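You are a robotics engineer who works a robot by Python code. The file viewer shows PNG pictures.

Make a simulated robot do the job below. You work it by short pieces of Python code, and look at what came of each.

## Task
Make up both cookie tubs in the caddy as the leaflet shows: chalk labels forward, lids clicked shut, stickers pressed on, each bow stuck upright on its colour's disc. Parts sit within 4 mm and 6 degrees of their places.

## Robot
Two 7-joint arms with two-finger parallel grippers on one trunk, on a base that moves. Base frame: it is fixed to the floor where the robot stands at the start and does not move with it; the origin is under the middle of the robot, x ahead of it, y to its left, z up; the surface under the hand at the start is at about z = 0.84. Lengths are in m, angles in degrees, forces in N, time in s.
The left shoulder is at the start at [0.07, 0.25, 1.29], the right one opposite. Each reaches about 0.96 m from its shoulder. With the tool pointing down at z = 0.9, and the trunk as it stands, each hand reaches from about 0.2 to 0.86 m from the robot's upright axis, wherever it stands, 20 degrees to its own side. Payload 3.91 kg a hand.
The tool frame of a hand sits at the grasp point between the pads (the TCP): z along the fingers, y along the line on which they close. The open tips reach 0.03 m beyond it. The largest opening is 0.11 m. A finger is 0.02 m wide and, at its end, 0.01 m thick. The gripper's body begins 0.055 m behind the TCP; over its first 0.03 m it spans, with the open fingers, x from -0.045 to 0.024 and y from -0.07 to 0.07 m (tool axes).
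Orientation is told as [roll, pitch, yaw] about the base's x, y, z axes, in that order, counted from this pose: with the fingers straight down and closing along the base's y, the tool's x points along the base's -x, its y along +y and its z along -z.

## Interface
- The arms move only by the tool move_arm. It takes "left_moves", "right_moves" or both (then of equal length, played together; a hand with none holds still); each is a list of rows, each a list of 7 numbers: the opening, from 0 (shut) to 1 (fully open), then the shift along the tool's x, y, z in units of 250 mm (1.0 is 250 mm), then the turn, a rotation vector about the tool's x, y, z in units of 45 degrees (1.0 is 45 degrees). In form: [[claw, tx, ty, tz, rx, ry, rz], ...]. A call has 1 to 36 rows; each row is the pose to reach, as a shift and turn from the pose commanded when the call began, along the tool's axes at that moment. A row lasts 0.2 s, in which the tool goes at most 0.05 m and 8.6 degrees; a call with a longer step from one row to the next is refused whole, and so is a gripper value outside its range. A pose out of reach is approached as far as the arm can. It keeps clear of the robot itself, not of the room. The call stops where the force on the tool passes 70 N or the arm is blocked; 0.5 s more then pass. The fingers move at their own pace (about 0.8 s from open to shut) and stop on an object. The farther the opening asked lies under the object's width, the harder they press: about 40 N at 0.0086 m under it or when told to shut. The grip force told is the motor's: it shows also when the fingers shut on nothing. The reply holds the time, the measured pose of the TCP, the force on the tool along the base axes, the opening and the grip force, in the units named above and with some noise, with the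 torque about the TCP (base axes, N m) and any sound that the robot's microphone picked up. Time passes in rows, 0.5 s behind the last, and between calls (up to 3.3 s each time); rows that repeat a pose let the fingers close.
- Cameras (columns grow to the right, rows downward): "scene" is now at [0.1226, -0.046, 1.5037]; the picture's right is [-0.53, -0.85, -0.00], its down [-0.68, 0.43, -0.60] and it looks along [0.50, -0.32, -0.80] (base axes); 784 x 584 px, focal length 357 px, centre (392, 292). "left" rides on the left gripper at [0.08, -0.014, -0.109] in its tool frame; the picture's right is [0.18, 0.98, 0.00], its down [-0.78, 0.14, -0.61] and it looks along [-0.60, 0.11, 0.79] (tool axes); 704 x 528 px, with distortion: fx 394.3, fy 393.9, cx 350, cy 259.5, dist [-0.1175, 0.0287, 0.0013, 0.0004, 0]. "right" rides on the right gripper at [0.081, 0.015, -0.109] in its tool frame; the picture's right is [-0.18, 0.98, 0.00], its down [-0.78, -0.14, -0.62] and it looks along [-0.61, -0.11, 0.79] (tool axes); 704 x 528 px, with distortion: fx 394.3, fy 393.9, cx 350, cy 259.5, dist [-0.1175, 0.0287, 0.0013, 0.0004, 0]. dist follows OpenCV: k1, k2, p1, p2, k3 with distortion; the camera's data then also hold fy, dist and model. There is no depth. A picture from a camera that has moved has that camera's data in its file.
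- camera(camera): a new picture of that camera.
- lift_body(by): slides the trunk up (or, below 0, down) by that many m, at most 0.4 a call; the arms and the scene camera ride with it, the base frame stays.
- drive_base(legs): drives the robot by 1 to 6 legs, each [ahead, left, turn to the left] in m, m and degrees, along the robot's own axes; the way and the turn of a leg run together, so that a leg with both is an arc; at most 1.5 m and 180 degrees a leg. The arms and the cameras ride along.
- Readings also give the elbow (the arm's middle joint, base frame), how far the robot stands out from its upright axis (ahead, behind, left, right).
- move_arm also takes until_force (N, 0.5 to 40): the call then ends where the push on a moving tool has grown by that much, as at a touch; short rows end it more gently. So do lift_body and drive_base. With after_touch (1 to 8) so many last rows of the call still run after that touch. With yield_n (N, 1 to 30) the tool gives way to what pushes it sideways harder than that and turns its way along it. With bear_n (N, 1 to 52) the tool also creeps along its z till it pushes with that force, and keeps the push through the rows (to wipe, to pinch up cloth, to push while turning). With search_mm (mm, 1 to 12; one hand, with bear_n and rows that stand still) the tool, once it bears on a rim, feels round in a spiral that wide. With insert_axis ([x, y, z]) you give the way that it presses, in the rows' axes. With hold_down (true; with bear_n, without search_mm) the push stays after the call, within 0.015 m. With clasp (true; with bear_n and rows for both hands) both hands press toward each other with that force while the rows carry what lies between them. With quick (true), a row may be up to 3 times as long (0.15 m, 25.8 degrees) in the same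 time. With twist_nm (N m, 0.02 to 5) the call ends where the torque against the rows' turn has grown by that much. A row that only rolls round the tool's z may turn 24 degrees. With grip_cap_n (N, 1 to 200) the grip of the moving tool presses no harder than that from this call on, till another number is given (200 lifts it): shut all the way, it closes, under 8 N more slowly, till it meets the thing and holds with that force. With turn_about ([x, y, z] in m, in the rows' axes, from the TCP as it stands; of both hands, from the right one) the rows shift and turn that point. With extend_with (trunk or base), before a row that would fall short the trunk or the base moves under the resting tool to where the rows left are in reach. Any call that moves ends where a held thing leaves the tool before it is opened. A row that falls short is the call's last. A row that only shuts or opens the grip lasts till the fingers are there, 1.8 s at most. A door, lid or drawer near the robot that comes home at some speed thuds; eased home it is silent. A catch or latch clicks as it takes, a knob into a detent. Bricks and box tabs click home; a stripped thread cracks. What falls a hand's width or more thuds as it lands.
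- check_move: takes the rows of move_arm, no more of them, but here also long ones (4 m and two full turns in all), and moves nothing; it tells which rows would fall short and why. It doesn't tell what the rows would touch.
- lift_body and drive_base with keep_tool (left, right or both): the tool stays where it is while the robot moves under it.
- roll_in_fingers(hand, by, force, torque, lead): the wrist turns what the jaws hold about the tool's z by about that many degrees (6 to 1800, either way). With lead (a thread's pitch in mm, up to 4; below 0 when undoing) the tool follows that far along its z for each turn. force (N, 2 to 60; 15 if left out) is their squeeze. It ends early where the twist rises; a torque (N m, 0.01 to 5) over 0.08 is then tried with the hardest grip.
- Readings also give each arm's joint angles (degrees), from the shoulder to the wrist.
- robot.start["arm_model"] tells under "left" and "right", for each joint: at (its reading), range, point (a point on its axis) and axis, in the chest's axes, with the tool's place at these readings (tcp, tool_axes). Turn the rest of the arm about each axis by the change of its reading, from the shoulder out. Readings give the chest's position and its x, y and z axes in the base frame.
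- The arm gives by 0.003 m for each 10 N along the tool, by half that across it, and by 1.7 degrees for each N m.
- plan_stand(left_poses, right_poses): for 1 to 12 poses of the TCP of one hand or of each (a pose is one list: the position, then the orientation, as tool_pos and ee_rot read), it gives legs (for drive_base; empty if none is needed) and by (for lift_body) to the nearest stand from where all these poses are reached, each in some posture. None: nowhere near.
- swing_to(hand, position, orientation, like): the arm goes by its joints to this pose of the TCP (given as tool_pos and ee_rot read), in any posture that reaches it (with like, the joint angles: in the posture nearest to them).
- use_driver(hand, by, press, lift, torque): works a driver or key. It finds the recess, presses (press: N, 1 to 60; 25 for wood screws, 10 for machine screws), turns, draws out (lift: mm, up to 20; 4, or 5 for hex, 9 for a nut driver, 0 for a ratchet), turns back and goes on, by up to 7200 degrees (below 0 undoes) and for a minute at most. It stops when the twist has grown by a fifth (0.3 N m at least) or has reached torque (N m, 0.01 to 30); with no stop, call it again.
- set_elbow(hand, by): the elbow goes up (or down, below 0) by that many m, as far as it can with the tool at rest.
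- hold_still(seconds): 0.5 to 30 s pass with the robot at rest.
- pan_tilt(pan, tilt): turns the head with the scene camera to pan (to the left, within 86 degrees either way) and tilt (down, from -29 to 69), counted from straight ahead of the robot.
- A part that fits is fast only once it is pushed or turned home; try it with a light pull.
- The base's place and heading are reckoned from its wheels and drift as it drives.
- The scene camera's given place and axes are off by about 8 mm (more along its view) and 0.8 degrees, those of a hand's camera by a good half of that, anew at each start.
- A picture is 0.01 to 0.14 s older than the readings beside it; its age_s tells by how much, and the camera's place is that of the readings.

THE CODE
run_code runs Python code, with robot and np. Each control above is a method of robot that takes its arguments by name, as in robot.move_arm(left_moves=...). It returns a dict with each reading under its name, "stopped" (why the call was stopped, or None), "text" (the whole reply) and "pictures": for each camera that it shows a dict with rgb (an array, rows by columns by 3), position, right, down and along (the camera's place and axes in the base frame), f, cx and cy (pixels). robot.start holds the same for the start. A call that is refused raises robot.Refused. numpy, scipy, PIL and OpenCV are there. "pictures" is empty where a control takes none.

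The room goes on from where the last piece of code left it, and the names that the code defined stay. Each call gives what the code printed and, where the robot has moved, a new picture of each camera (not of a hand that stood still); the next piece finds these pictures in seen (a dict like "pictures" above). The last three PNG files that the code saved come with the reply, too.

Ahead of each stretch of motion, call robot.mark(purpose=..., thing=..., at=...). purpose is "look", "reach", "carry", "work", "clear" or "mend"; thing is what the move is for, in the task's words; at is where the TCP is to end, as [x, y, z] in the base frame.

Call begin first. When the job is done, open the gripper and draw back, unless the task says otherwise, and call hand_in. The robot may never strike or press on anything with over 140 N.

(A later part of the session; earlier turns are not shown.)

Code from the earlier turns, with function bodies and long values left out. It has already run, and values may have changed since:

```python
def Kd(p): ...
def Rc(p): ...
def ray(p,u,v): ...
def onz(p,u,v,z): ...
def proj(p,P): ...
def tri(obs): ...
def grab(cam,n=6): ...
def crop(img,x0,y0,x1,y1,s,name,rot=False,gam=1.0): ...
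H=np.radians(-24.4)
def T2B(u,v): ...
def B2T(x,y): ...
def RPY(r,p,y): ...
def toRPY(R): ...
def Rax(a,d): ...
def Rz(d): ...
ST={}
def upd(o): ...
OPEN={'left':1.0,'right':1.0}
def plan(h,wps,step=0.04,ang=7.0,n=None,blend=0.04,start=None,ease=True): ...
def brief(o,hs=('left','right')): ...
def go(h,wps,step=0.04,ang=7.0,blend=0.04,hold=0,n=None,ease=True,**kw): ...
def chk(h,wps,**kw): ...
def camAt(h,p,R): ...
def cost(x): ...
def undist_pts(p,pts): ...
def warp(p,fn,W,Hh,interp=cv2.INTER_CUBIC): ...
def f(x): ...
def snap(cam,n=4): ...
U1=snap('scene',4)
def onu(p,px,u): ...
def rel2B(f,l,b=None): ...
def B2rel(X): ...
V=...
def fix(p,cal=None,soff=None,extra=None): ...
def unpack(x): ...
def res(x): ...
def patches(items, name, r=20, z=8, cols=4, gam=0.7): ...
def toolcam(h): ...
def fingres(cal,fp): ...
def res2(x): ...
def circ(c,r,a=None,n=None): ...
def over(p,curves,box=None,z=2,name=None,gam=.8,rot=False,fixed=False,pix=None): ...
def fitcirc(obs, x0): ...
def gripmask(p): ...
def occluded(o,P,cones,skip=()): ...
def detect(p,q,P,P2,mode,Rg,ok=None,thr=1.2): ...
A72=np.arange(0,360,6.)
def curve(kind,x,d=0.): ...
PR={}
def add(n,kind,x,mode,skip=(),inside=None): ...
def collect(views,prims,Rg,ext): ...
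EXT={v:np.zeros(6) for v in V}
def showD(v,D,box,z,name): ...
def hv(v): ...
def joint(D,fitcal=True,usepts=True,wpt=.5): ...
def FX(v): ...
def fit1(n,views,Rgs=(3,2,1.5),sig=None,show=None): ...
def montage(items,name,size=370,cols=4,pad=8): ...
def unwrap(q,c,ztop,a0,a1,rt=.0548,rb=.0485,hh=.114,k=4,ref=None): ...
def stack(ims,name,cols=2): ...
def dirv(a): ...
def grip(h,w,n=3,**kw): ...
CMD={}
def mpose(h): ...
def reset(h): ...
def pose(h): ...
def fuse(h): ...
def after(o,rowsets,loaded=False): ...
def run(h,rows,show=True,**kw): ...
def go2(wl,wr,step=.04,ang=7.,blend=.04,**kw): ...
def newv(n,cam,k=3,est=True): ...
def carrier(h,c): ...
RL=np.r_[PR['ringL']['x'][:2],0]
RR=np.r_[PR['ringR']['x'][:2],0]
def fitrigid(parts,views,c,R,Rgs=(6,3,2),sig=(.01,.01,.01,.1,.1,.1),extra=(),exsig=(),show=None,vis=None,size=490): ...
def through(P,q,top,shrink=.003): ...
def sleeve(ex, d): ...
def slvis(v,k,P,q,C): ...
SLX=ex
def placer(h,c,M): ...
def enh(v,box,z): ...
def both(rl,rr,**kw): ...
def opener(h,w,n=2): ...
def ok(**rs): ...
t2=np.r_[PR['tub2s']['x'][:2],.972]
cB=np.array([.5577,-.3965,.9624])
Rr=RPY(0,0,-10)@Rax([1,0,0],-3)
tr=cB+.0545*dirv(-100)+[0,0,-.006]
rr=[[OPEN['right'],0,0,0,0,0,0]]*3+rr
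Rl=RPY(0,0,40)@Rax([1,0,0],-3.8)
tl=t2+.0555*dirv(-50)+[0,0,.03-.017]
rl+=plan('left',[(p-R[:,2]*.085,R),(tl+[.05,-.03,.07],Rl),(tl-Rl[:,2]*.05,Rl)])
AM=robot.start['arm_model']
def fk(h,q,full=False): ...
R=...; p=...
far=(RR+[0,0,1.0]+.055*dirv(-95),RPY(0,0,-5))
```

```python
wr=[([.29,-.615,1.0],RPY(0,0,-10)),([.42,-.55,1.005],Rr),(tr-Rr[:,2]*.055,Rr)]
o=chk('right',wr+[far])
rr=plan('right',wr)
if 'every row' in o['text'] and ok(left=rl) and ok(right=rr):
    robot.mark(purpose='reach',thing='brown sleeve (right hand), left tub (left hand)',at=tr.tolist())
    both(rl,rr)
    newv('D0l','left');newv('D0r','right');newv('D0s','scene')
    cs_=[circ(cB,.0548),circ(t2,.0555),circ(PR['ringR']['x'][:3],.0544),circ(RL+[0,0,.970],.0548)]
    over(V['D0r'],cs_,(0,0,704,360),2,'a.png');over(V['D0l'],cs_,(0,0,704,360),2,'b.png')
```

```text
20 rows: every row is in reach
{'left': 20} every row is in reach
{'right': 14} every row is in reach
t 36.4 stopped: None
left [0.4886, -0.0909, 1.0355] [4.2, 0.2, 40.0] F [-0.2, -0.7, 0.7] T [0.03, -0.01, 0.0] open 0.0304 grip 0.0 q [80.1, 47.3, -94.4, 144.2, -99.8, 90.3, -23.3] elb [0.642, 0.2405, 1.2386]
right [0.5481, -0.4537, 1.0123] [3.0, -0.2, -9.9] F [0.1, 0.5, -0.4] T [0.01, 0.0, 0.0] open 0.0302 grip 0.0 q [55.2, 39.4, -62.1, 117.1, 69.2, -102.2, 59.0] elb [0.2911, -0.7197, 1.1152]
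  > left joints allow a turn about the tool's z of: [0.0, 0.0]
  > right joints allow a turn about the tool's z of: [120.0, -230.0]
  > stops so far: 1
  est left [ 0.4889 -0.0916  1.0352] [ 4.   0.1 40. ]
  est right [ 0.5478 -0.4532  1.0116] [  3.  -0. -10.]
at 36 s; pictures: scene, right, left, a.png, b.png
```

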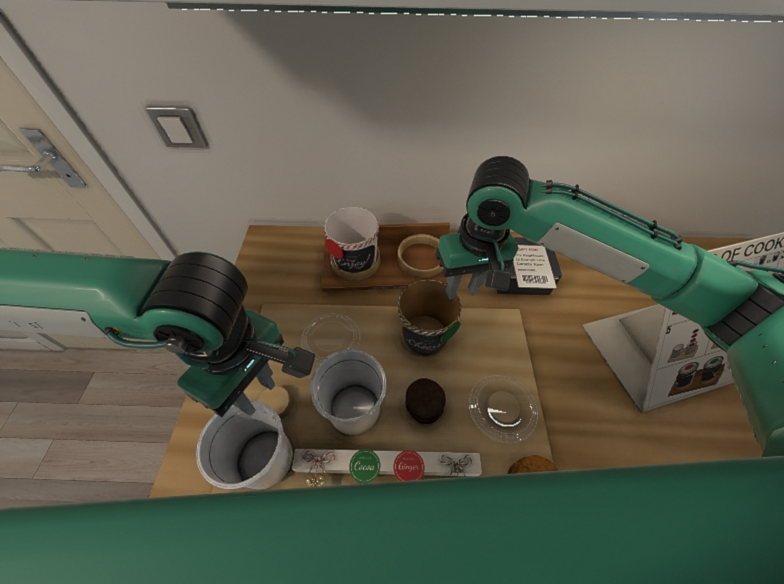

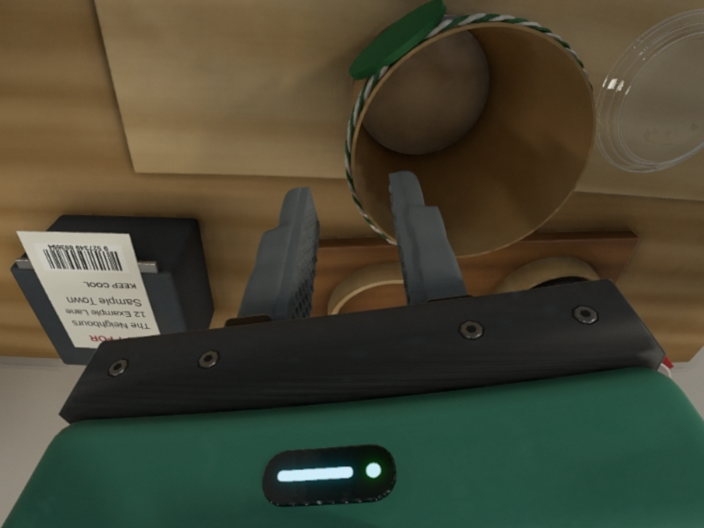

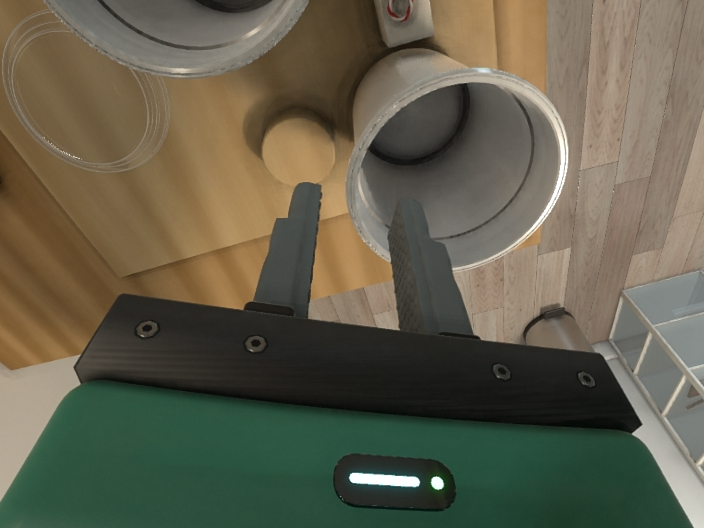

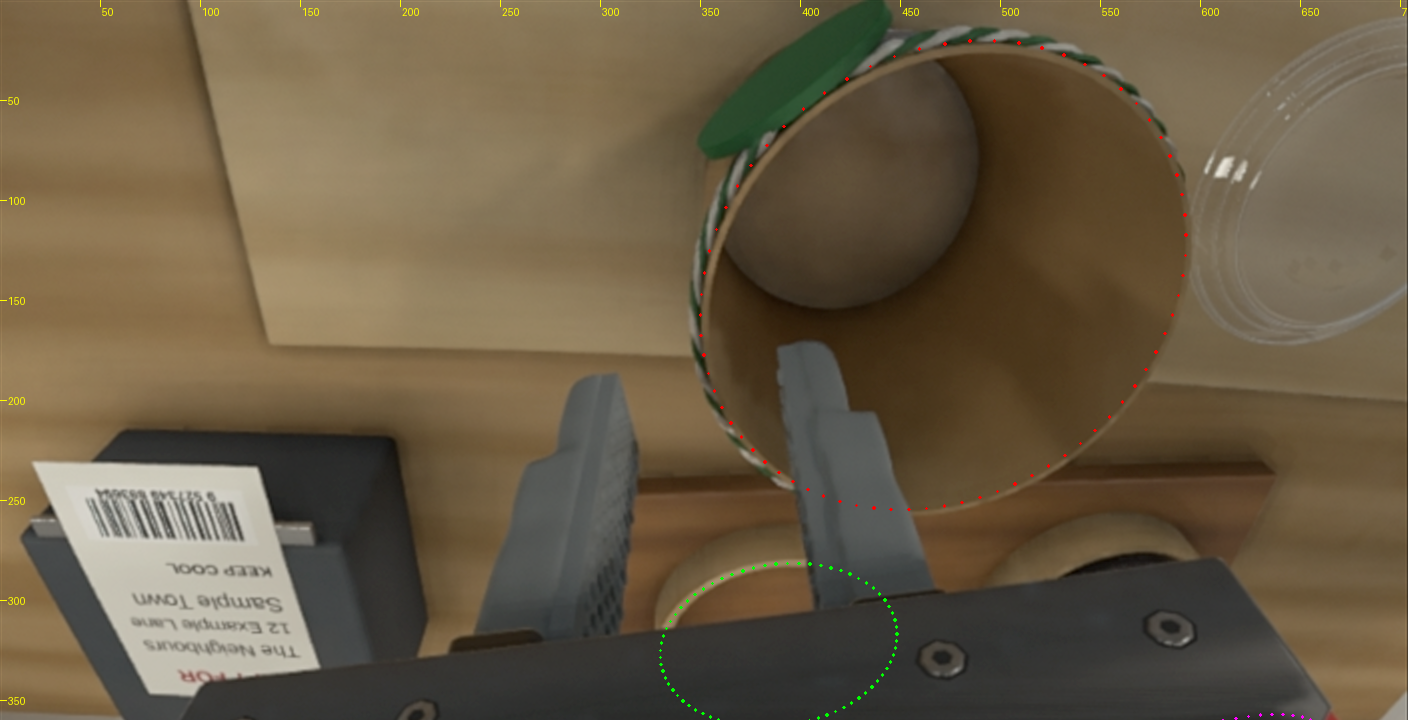

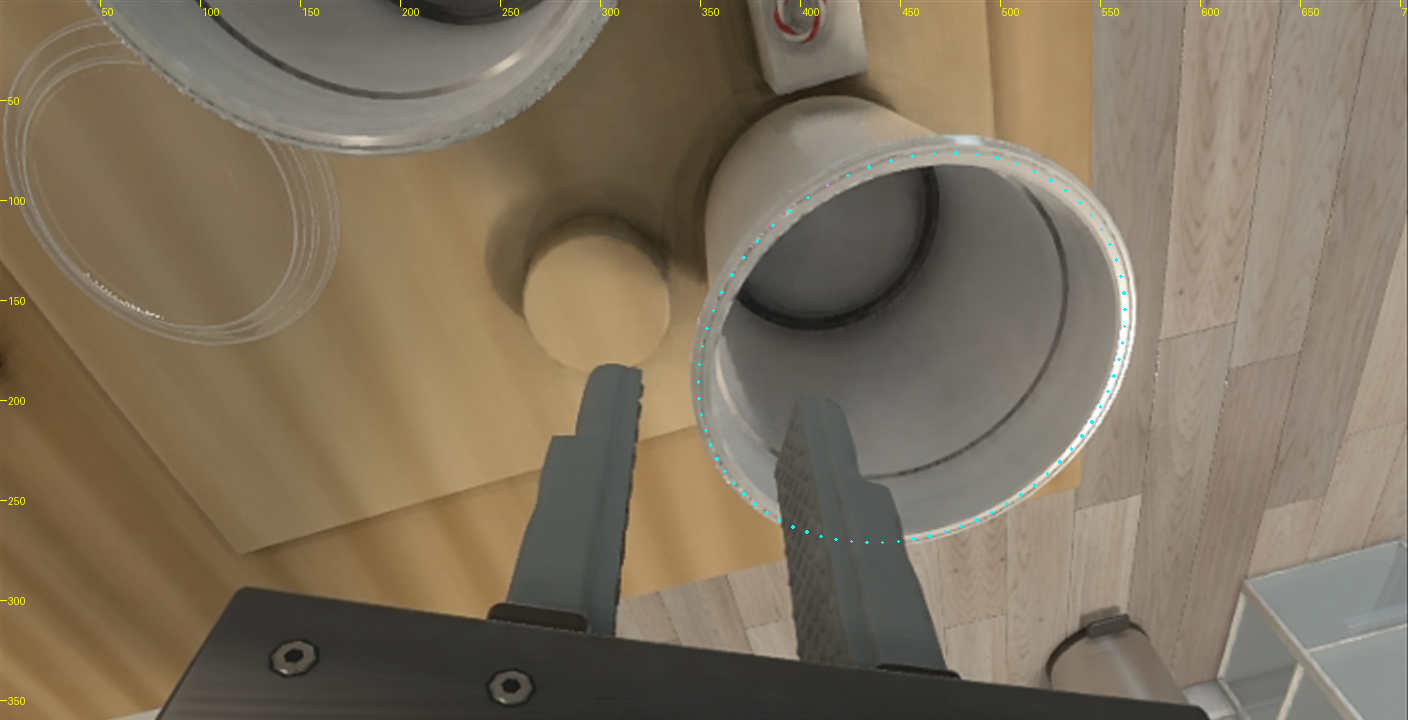

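```python
LEAFP=np.array([[.264,-.70,.84],[.413,-.716,1.105],[.364,-1.135,1.105],[.215,-1.12,.84]])
def clear(h='right',q=None):
    p,R,pts=fk(h,q or ST[h+'_joint angles'],True)
    segs=np.concatenate([np.linspace(pts[1],pts[3],15),np.linspace(pts[3],pts[5],15)])
    a,b=np.meshgrid(np.linspace(0,1,20),np.linspace(0,1,20)); L=LEAFP[0]+np.outer(a.ravel(),LEAFP[1]-LEAFP[0])+np.outer(b.ravel(),LEAFP[3]-LEAFP[0])
    dl=np.linalg.norm(segs[:,None]-L[None],axis=2).min()
    u=segs[:,0]*np.cos(H)+segs[:,1]*np.sin(H); ds=np.hypot(np.maximum(0,.675-u),np.maximum(0,1.385-segs[:,2])).min()
    return round(dl,3),round(ds,3)
print(clear(),clear('left'))
robot.mark(purpose='reach',thing='brown sleeve',at=tr.tolist())
o=upd(robot.set_elbow(hand='right',by=0.13)); brief(o,('right',)); print(clear())
cs,Ms,_=fitrigid(sleeve,['D0r'],cB,Rz(198.2),extra=SLX,exsig=[1e-5]*4,vis=slvis,sig=(.01,.01,.001,.002,.002,.1),show='a.png',size=700)
```

```text
(np.float64(0.089), np.float64(0.182)) (np.float64(0.635), np.float64(0.237))
t 37.8 stopped: None
right [0.5483, -0.4534, 1.0125] [2.8, -0.2, -9.9] F [0.0, -0.5, -0.1] T [0.0, 0.01, -0.02] open 0.0302 grip 0.0 q [80.5, 43.7, -92.3, 117.2, 80.7, -82.5, 64.4] elb [0.3112, -0.7519, 1.2366]
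  > stops so far: 1
(np.float64(0.138), np.float64(0.164))
c [ 0.5591 -0.3962  0.9623] axis [0.0077 0.0025 1.    ] heading -162.2 ex [ 0.0467  0.0588 -0.0247  0.024 ] sd mm/deg [0.1 0.1 0.3] [0.1 0.1 0.2] [0. 0. 0. 0.] cost 26.6 [('D0r', 0, 35), ('D0r', 1, 33), ('D0r', 2, 26)]
at 38 s; pictures: scene, a.png
```

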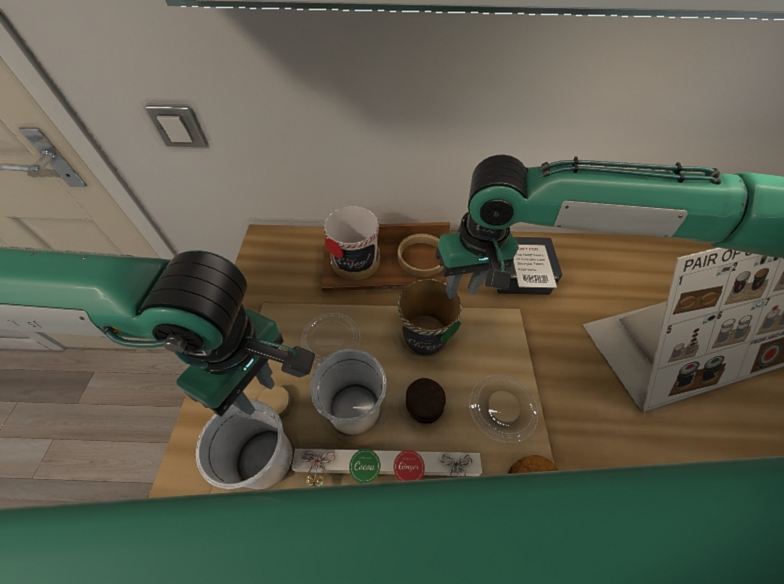

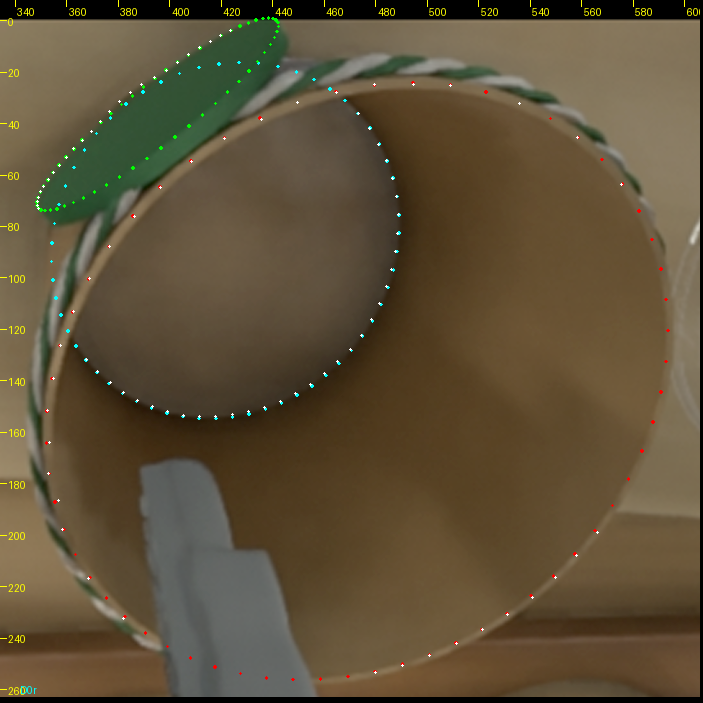

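```python
cB=np.array([.559,-.3962,.9624]); tr=cB+.0552*dirv(-100)+[0,0,-.006]
robot.mark(purpose='reach',thing='brown sleeve',at=tr.tolist())
o=go('right',[(tr,Rr,.03)],step=.03,show=False)
o=grip('right',0,1,grip_cap_n=15); print(clear())
if o['right_opening']>.002 and clear()[0]>.1:
    pl=placer('right',cB,Rz(-162.2)); tilt=Rax(dirv(-5),1.8)
    w=[pl(cB+[.015,-.005,.055],Rz(-162.2)),pl(RR+[0,0,cB[2]+.062],tilt@Rz(-157.1)),pl(RR+[0,0,cB[2]+.045],tilt@Rz(-157.1))]
    print(toRPY(w[-1][1]))
    if ok(right=plan('right',w)):
        robot.mark(purpose='carry',thing='brown sleeve',at=(w[-1][0]-[0,0,.037]).tolist())
        o=go('right',w); print(clear()); newv('D1r','right')
        cs,Ms,_=fitrigid(sleeve,['D1r'],RR+[0,0,cB[2]+.045],Rz(-157.1),extra=SLX,exsig=[1e-5]*4,vis=slvis,show='a.png',size=800,Rgs=(12,6,3,2))
        over(V['D1r'],[circ(PR[k]['x'][:3],.0544) for k in('ringL','ringR')],(200,0,704,330),2.5,'b.png')
```

```text
t 40.9 stopped: None
right [0.551, -0.4507, 0.9575] [3.1, 0.2, -9.9] F [-1.1, 0.2, 1.9] T [0.09, 0.01, 0.04] open 0.0047 grip 13.7 q [76.2, 42.2, -96.0, 113.9, 75.7, -77.7, 63.8] elb [0.3172, -0.7435, 1.2178]
  > right joints allow a turn about the tool's z of: [110.0, -240.0]
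  > stops so far: 1
  est [ 0.55   -0.4506  0.9568] [  3.   0. -10.]
(np.float64(0.112), np.float64(0.185))
[ 4.7875  0.0267 -4.8554]
{'right': 9} every row is in reach
t 43.1 stopped: None
right [0.7378, -0.533, 1.0013] [4.6, 0.0, -4.7] F [0.3, 0.3, -0.4] T [-0.04, 0.0, -0.03] open 0.0046 grip 13.5 q [80.1, 29.4, -88.6, 74.6, 86.5, -81.9, 30.2] elb [0.3924, -0.6903, 1.2298]
  > right joints allow a turn about the tool's z of: [140.0, -200.0]
  > stops so far: 1
  est [ 0.7371 -0.533   1.0004] [ 4.7  0.  -4.8]
(np.float64(0.129), np.float64(0.157))
c [ 0.7423 -0.4788  1.0088] axis [ 0.02   -0.0098  0.9998] heading -155.3 ex [ 0.0467  0.0588 -0.0247  0.024 ] sd mm/deg [0.1 0.1 0.2] [0.1 0.1 0.2] [0. 0. 0. 0.] cost 27.0 [('D1r', 0, 28), ('D1r', 1, 25), ('D1r', 2, 24)]
at 43 s; pictures: scene, right, a.png, b.png
```

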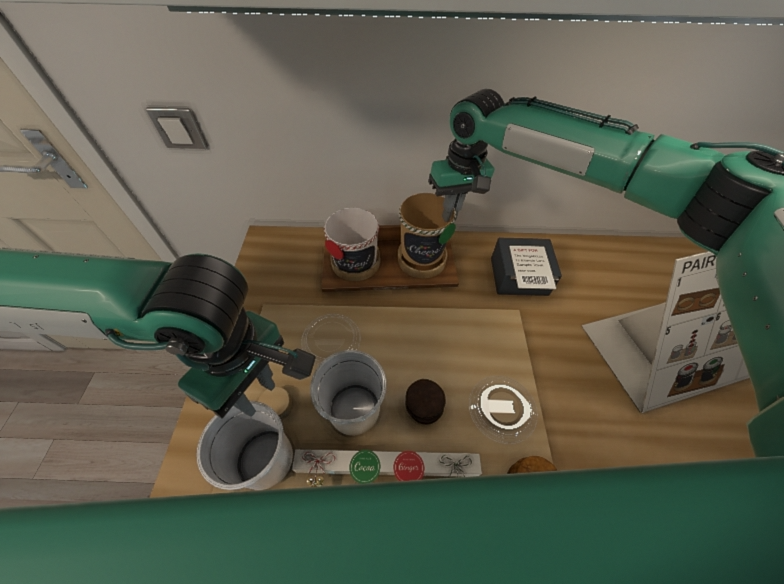

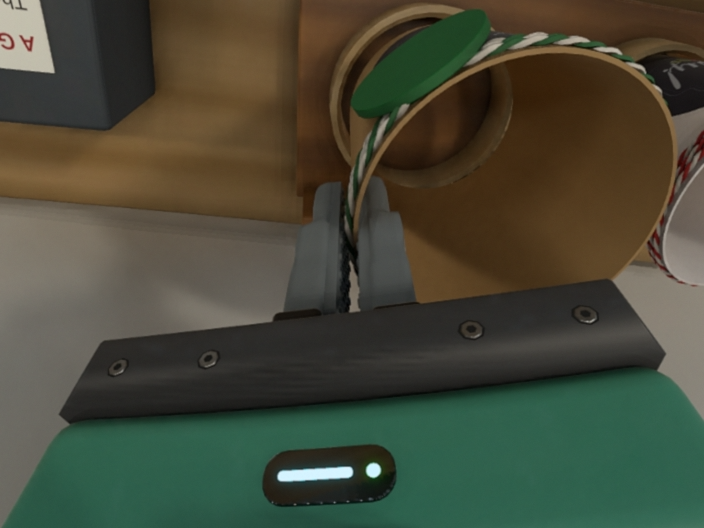

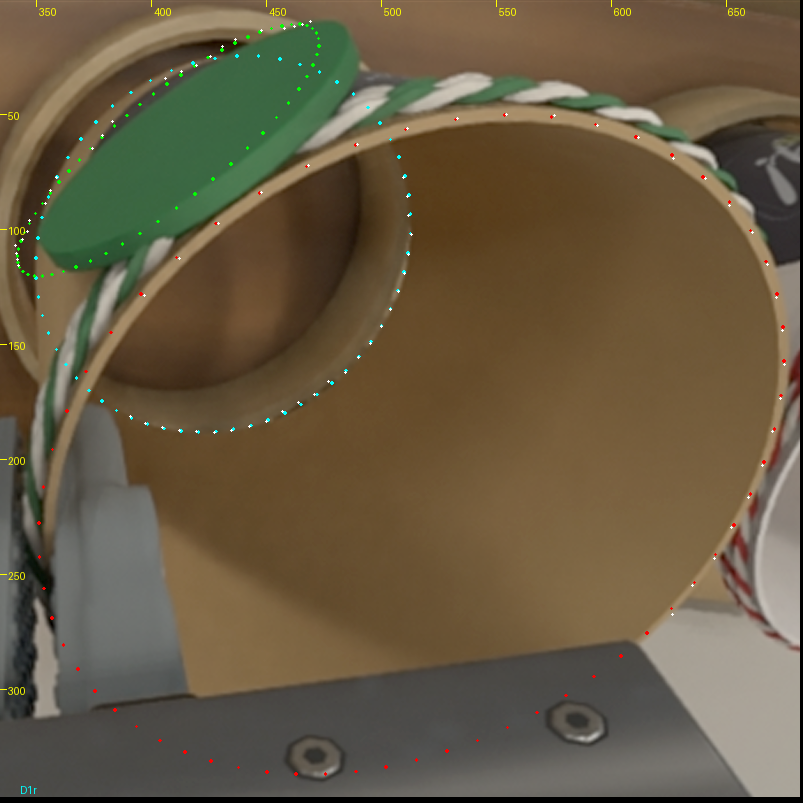

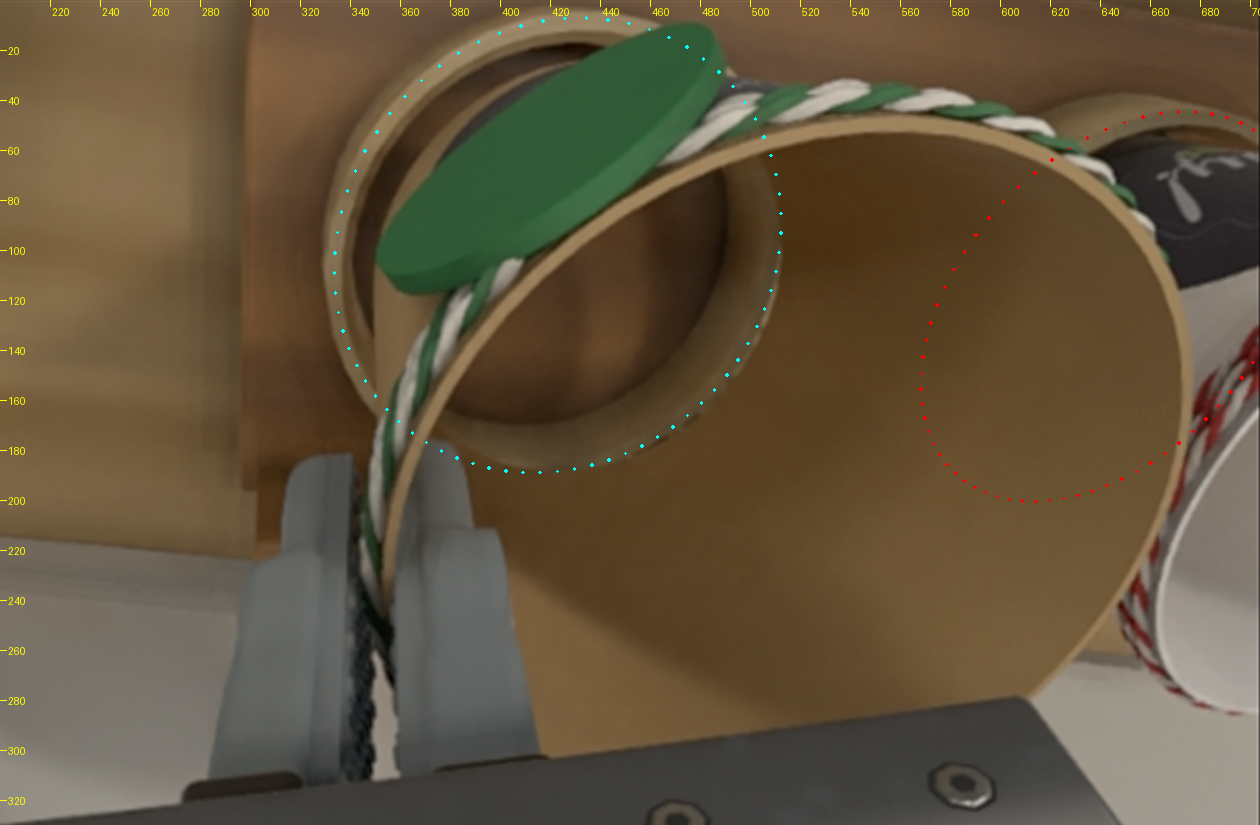

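```python
cs,Ms,_=fitrigid(sleeve,['D1r'],cs,Rz(-161),extra=SLX,exsig=[1e-5]*4,vis=slvis,show='a.png',size=800,Rgs=(5,3,2))
```

```text
c [ 0.7428 -0.4775  1.0072] axis [ 0.0148 -0.0051  0.9999] heading -158.1 ex [ 0.0467  0.0588 -0.0247  0.024 ] sd mm/deg [0.1 0.1 0.2] [0.1 0.1 0.2] [0. 0. 0. 0.] cost 24.4 [('D1r', 0, 29), ('D1r', 1, 26), ('D1r', 2, 33)]
at 43 s; pictures: a.png
```

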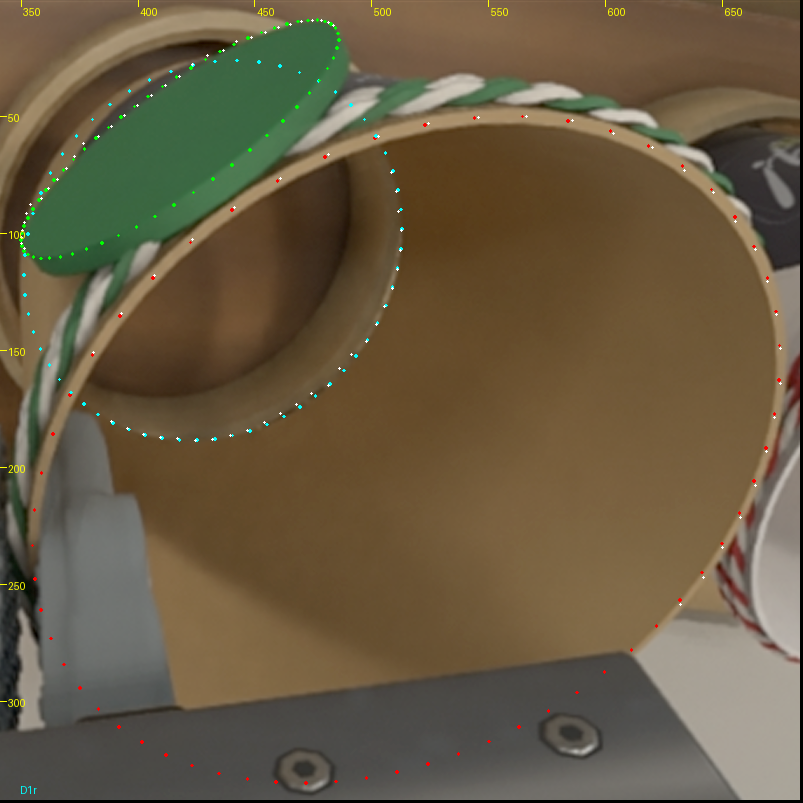

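```python
Mb=Rax([0,1,0],-.35)@Ms
pl=placer('right',cs,Mb)
w=[pl(RR+[.0005,0,.998],Rz(-157.1)),pl(RR+[.0005,0,.966],Rz(-157.1))]
robot.mark(purpose='carry',thing='brown sleeve',at=w[-1][0].tolist())
o=go('right',w,step=.008,blend=.004,until_force=3)
newv('D2r','right',est=False)
cs,Ms,_=fitrigid(sleeve,['D2r'],RR+[0,0,.970],Rz(-157.1),extra=SLX,exsig=[1e-5]*4,vis=slvis,show='a.png',size=700,Rgs=(6,4,2)); print(clear())
```

```text
(pose reset; off by [0.001  0.0007 0.0057] 0.3 )
t 45.4 stopped: stopped in row 7 (right hand): the force on the tool changed by as much as was asked; the commanded pose now lies on the row's line, as far along as the tool got
right [0.7378, -0.5331, 0.9651] [4.4, -0.6, -4.0] F [-0.2, -0.2, -0.1] T [-0.02, -0.01, -0.01] open 0.0046 grip 13.2 q [78.1, 28.8, -90.3, 73.3, 85.2, -78.4, 28.9] elb [0.3918, -0.6863, 1.2149]
  > right joints allow a turn about the tool's z of: [140.0, -200.0]
  > stops so far: 1
  > stopped in row 7 (right hand): the force on the tool changed by as much as was asked; the commanded pose now lies on the row's line, as far along as the tool got
  est [ 0.7378 -0.5331  0.9651] [ 4.4 -0.6 -4. ]
c [ 0.7419 -0.4777  0.9704] axis [0.01   0.0027 0.9999] heading -157.2 ex [ 0.0467  0.0588 -0.0247  0.024 ] sd mm/deg [0.1 0.1 0.2] [0.1 0.1 0.2] [0. 0. 0. 0.] cost 13.4 [('D2r', 0, 30), ('D2r', 1, 26), ('D2r', 2, 32)]
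(np.float64(0.116), np.float64(0.171))
at 45 s; pictures: scene, right, a.png
```

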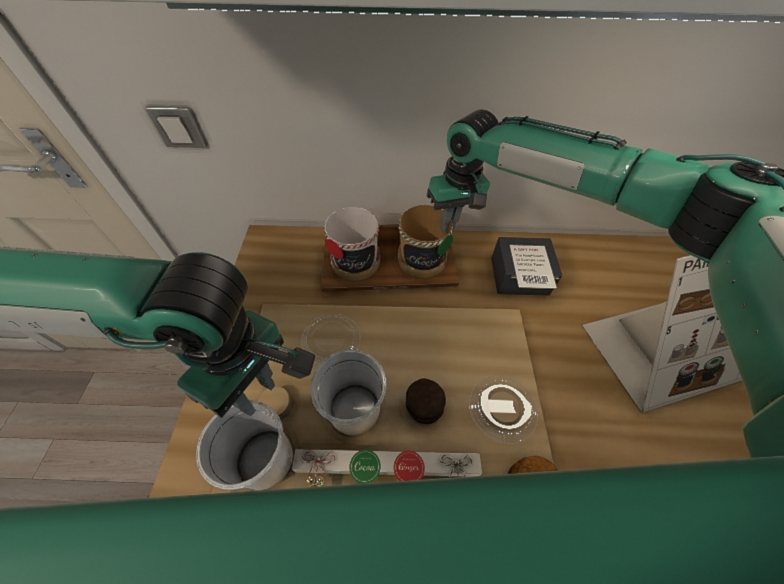

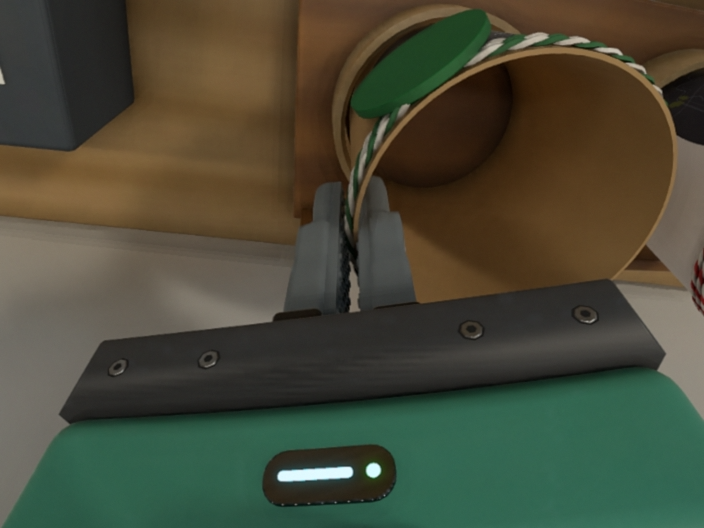

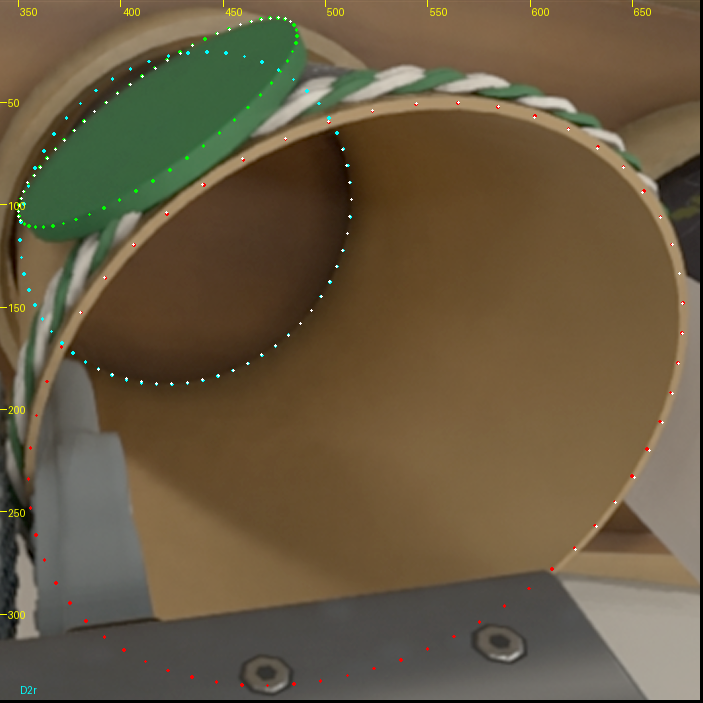

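```python
def tub(ex,d):
    return [(circ([0,0,ex[0]],ex[1],A72+d),'edge'),(circ([0,0,-.026],ex[2],A72+d),(-1,1.0)),(circ([0,0,ex[3]],ex[4],A72+d),(-1,1.8)),(circ([0,0,ex[5]],ex[6],A72+d),'down')]
def tubvis(v,k,P,q,C):
    c=C[0][0].mean(0); e=P-c; o=q['position']-c; cs_=(e[:,:2]@o[:2])/np.linalg.norm(e[:,:2],axis=1)/np.linalg.norm(o[:2])
    if k==0: return cs_<.3
    if k==3: return cs_>.2
    return through(P,q,C[3][0],.002)
ct,Mt,TBX=fitrigid(tub,['D0l','C0s','B0s','A0s'],t2,np.eye(3),extra=[-.002,.0585,.0501,-.121,.0425,-.001,.053],exsig=[.002,.002,.001,.003,.003,.001,.002],sig=(.01,.01,.002,.002,.002,1e-4),vis=tubvis,show='a.png',Rgs=(4,3,2))
p,R=pose('right'); OPEN['right']=0
rr=opener('right',.03,3); rr+=plan('right',[(p-R[:,2]*.075,R),([.51,-.40,1.04],RPY(3.8,0,-10))])
tl=ct+.0552*dirv(-50)+[0,0,.03-.017]
rl=plan('left',[(tl,Rl,.03)],step=.02)
if ok(left=rl) and ok(right=rr):
    robot.mark(purpose='reach',thing='left tub (left hand); right hand lets go of the brown sleeve',at=tl.tolist())
    both(rl,rr); newv('E0l','left'); newv('E0r','right'); newv('E0s','scene'); print(clear())
    fitrigid(tub,['E0l'],ct,np.eye(3),extra=TBX,exsig=[1e-5]*7,sig=(.01,.01,.01,.1,.1,1e-4),vis=tubvis,show='b.png',size=700)
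```

```text
c [ 0.4506 -0.0472  0.9727] axis [-0.0026  0.0015  1.    ] heading 0.0 ex [-0.0009  0.0578  0.0502 -0.124   0.042  -0.0018  0.0524] sd mm/deg [0.1 0.1 0.3] [0.1 0.1 0. ] [0.4 0.1 0.2 1.  0.4 0.4 0.1] cost 36.8 [('D0l', 0, 26), ('D0l', 1, 21), ('D0l', 2, 26), ('D0l', 3, 25), ('C0s', 0, 36), ('C0s', 1, 27), ('C0s', 2, 26), ('C0s', 3, 26), ('B0s', 0, 36), ('B0s', 1, 30), ('B0s', 2, 23), ('B0s', 3, 24), ('A0s', 0, 36), ('A0s', 1, 29), ('A0s', 2, 19), ('A0s', 3, 26)]
{'left': 4} every row is in reach
{'right': 14} every row is in reach
t 49.4 stopped: None
left [0.4872, -0.0918, 0.9869] [3.7, -0.2, 40.0] F [0.0, 0.1, -0.5] T [0.01, 0.0, -0.01] open 0.0304 grip 0.0 q [74.3, 46.9, -99.6, 142.2, -110.1, 87.6, -23.7] elb [0.6369, 0.2374, 1.2101]
right [0.5097, -0.4011, 1.0412] [4.1, 0.4, -9.8] F [0.4, 0.0, -1.2] T [-0.02, 0.02, 0.0] open 0.0294 grip 0.1 q [80.9, 40.9, -90.2, 125.3, 81.9, -85.2, 74.8] elb [0.3299, -0.7397, 1.2408]
  > left joints allow a turn about the tool's z of: [150.0, -210.0]
  > right joints allow a turn about the tool's z of: [100.0, -240.0]
  > stops so far: 1
  est left [ 0.4863 -0.0901  0.986 ] [ 3.8 -0.  40. ]
  est right [ 0.5099 -0.4006  1.0406] [ 3.9  0.2 -9.9]
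(np.float64(0.15), np.float64(0.157))
c [ 0.451  -0.0459  0.9728] axis [-0.0008  0.0022  1.    ] heading 0.0 ex [-0.0009  0.0578  0.0502 -0.124   0.042  -0.0018  0.0524] sd mm/deg [0.1 0.1 0.2] [0.1 0.1 0. ] [0. 0. 0. 0. 0. 0. 0.] cost 24.7 [('E0l', 0, 24), ('E0l', 1, 20), ('E0l', 2, 14), ('E0l', 3, 25)]
at 49 s; pictures: scene, right, left, a.png, b.png
```

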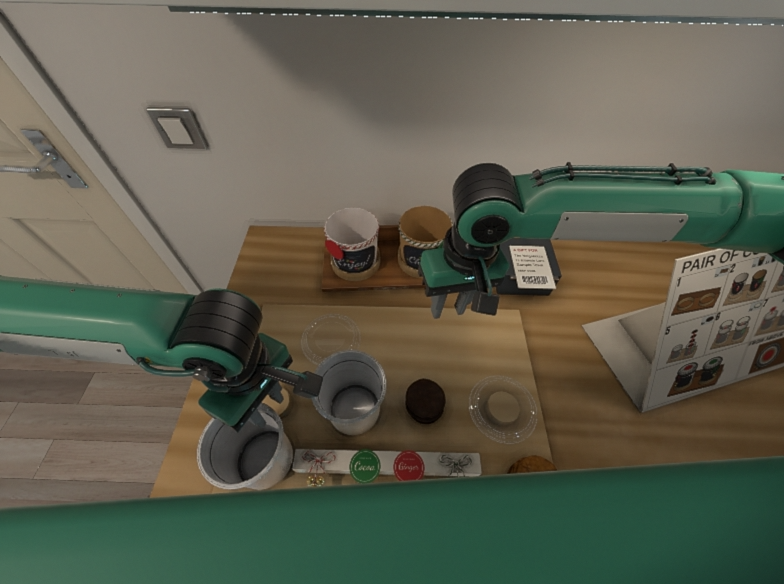

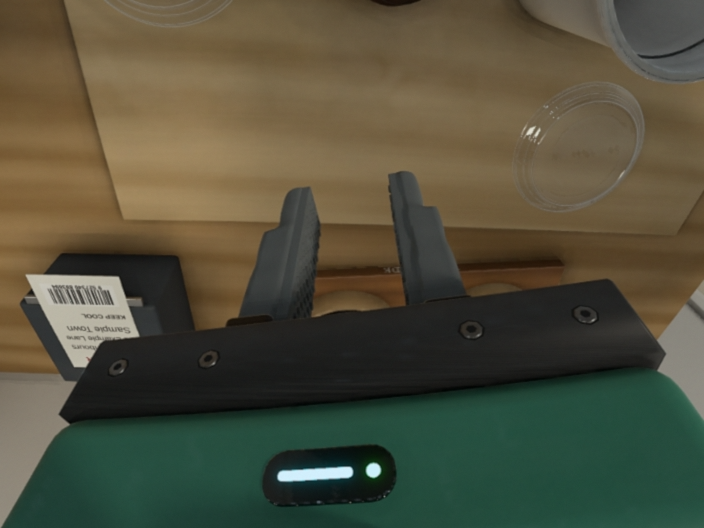

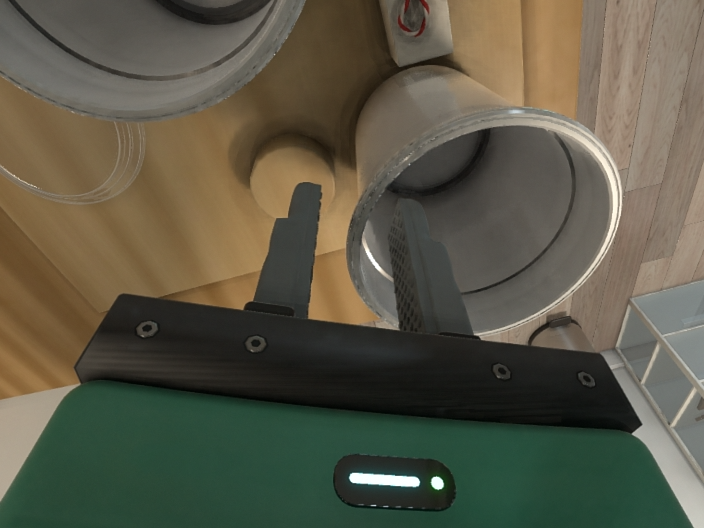

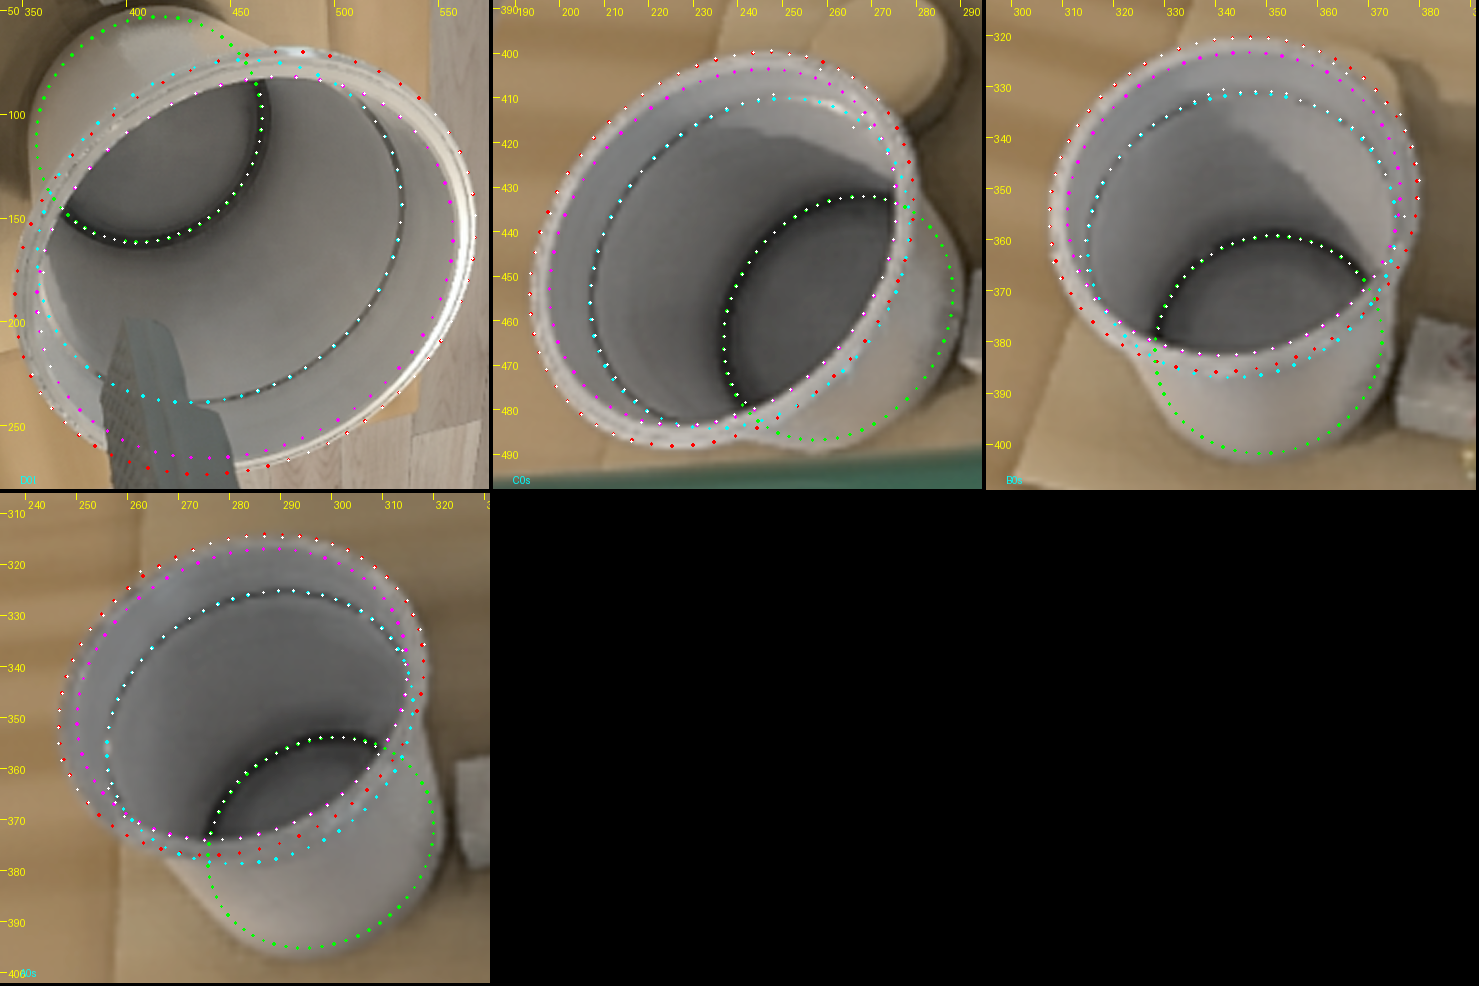

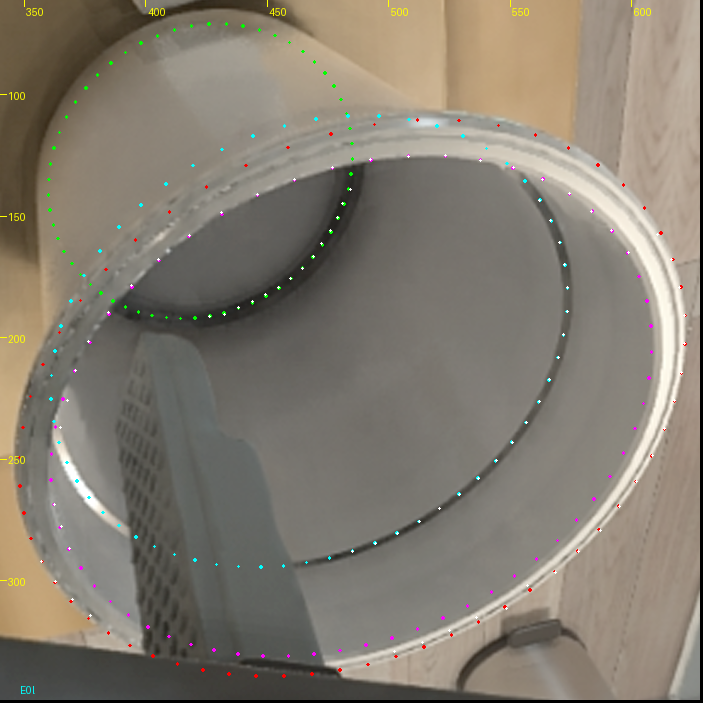

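```python
V['U1']=U1; EXT['U1']=np.zeros(6)
a=over(FX('U1'),[],(330,325,400,360),10,fixed=True,gam=.9); b=over(FX('E0s'),[],(140,0,210,35),10,fixed=True,gam=.9)
c=over(FX('U1'),[],(714,345,784,380),10,fixed=True,gam=.9); d=over(FX('E0s'),[],(690,0,760,35),10,fixed=True,gam=.9)
stack([a,b,c,d],'a.png')
p,R,pts=fk('left',ST['left_joint angles'],True); w=CMD['left'][0]-CMD['left'][1][:,2]*.19
ax=np.cross(pts[5]-pts[3],R[:,2]); ax/=np.linalg.norm(ax)
p,R2,pts=fk('right',ST['right_joint angles'],True); w2=CMD['right'][0]-CMD['right'][1][:,2]*.19
ax2=np.cross(pts[5]-pts[3],R2[:,2]); ax2/=np.linalg.norm(ax2)
over(FX('E0s'),[circ(w+ax*k,.04,None,ax) for k in(-.04,.04)]+[circ(w2+ax2*k,.04,None,ax2) for k in(-.04,.04)],(120,140,560,440),3,'b.png',fixed=True);
```

```text
at 49 s; pictures: a.png, b.png
```

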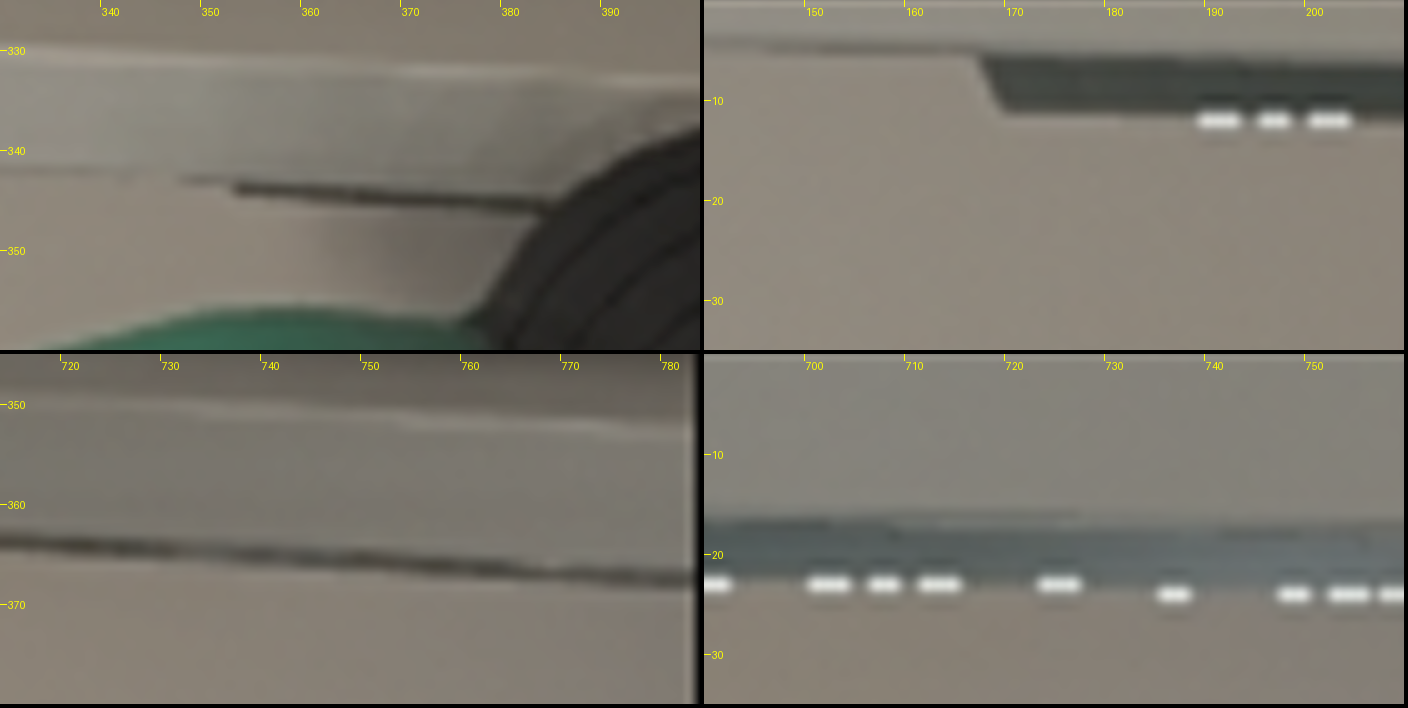

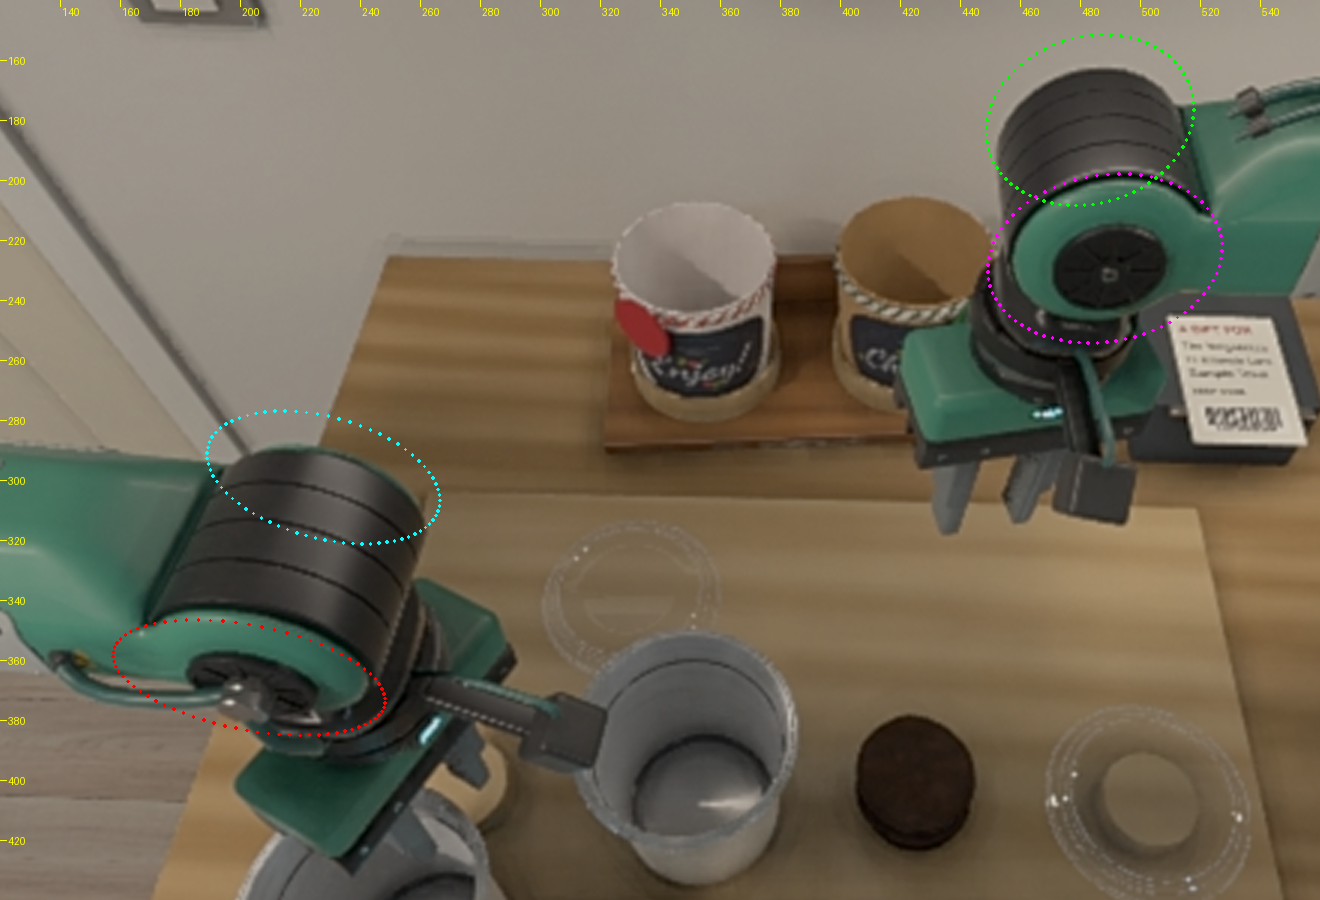

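```python
X,e=tri([(FX('U1'),353.4,344.4),(FX('E0s'),169.8,11.2)]); print(X,B2T(*X[:2]),e)
for u in(.66,.68,.70,.72,.74): print(u,onu(FX('U1'),(370,344.3),u),onu(FX('E0s'),(180,5.8),u),'lamp',onu(FX('U1'),(370,345.4),u),onu(FX('E0s'),(180,11.6),u))
```

```text
[ 0.6745 -0.164   1.3897] [np.float64(0.6820428458397234), np.float64(0.1293229031199857)] [array([-0.1,  0.4]), array([ 0. , -0.8])]
0.66 [0.66   0.1011 1.4002] [0.66   0.1078 1.3995] lamp [0.66   0.1011 1.3987] [0.66   0.1096 1.3957]
0.68 [0.68   0.1053 1.3925] [0.68   0.118  1.3937] lamp [0.68   0.1053 1.3909] [0.68   0.1199 1.3897]
0.7 [0.7    0.1095 1.3847] [0.7    0.1282 1.3878] lamp [0.7    0.1095 1.383 ] [0.7    0.1302 1.3836]
0.72 [0.72   0.1137 1.3769] [0.72   0.1384 1.382 ] lamp [0.72   0.1138 1.3752] [0.72   0.1405 1.3775]
0.74 [0.74   0.118  1.3691] [0.74   0.1486 1.3761] lamp [0.74   0.118  1.3673] [0.74   0.1508 1.3714]
at 49 s; pictures: none, as the robot has not moved
```

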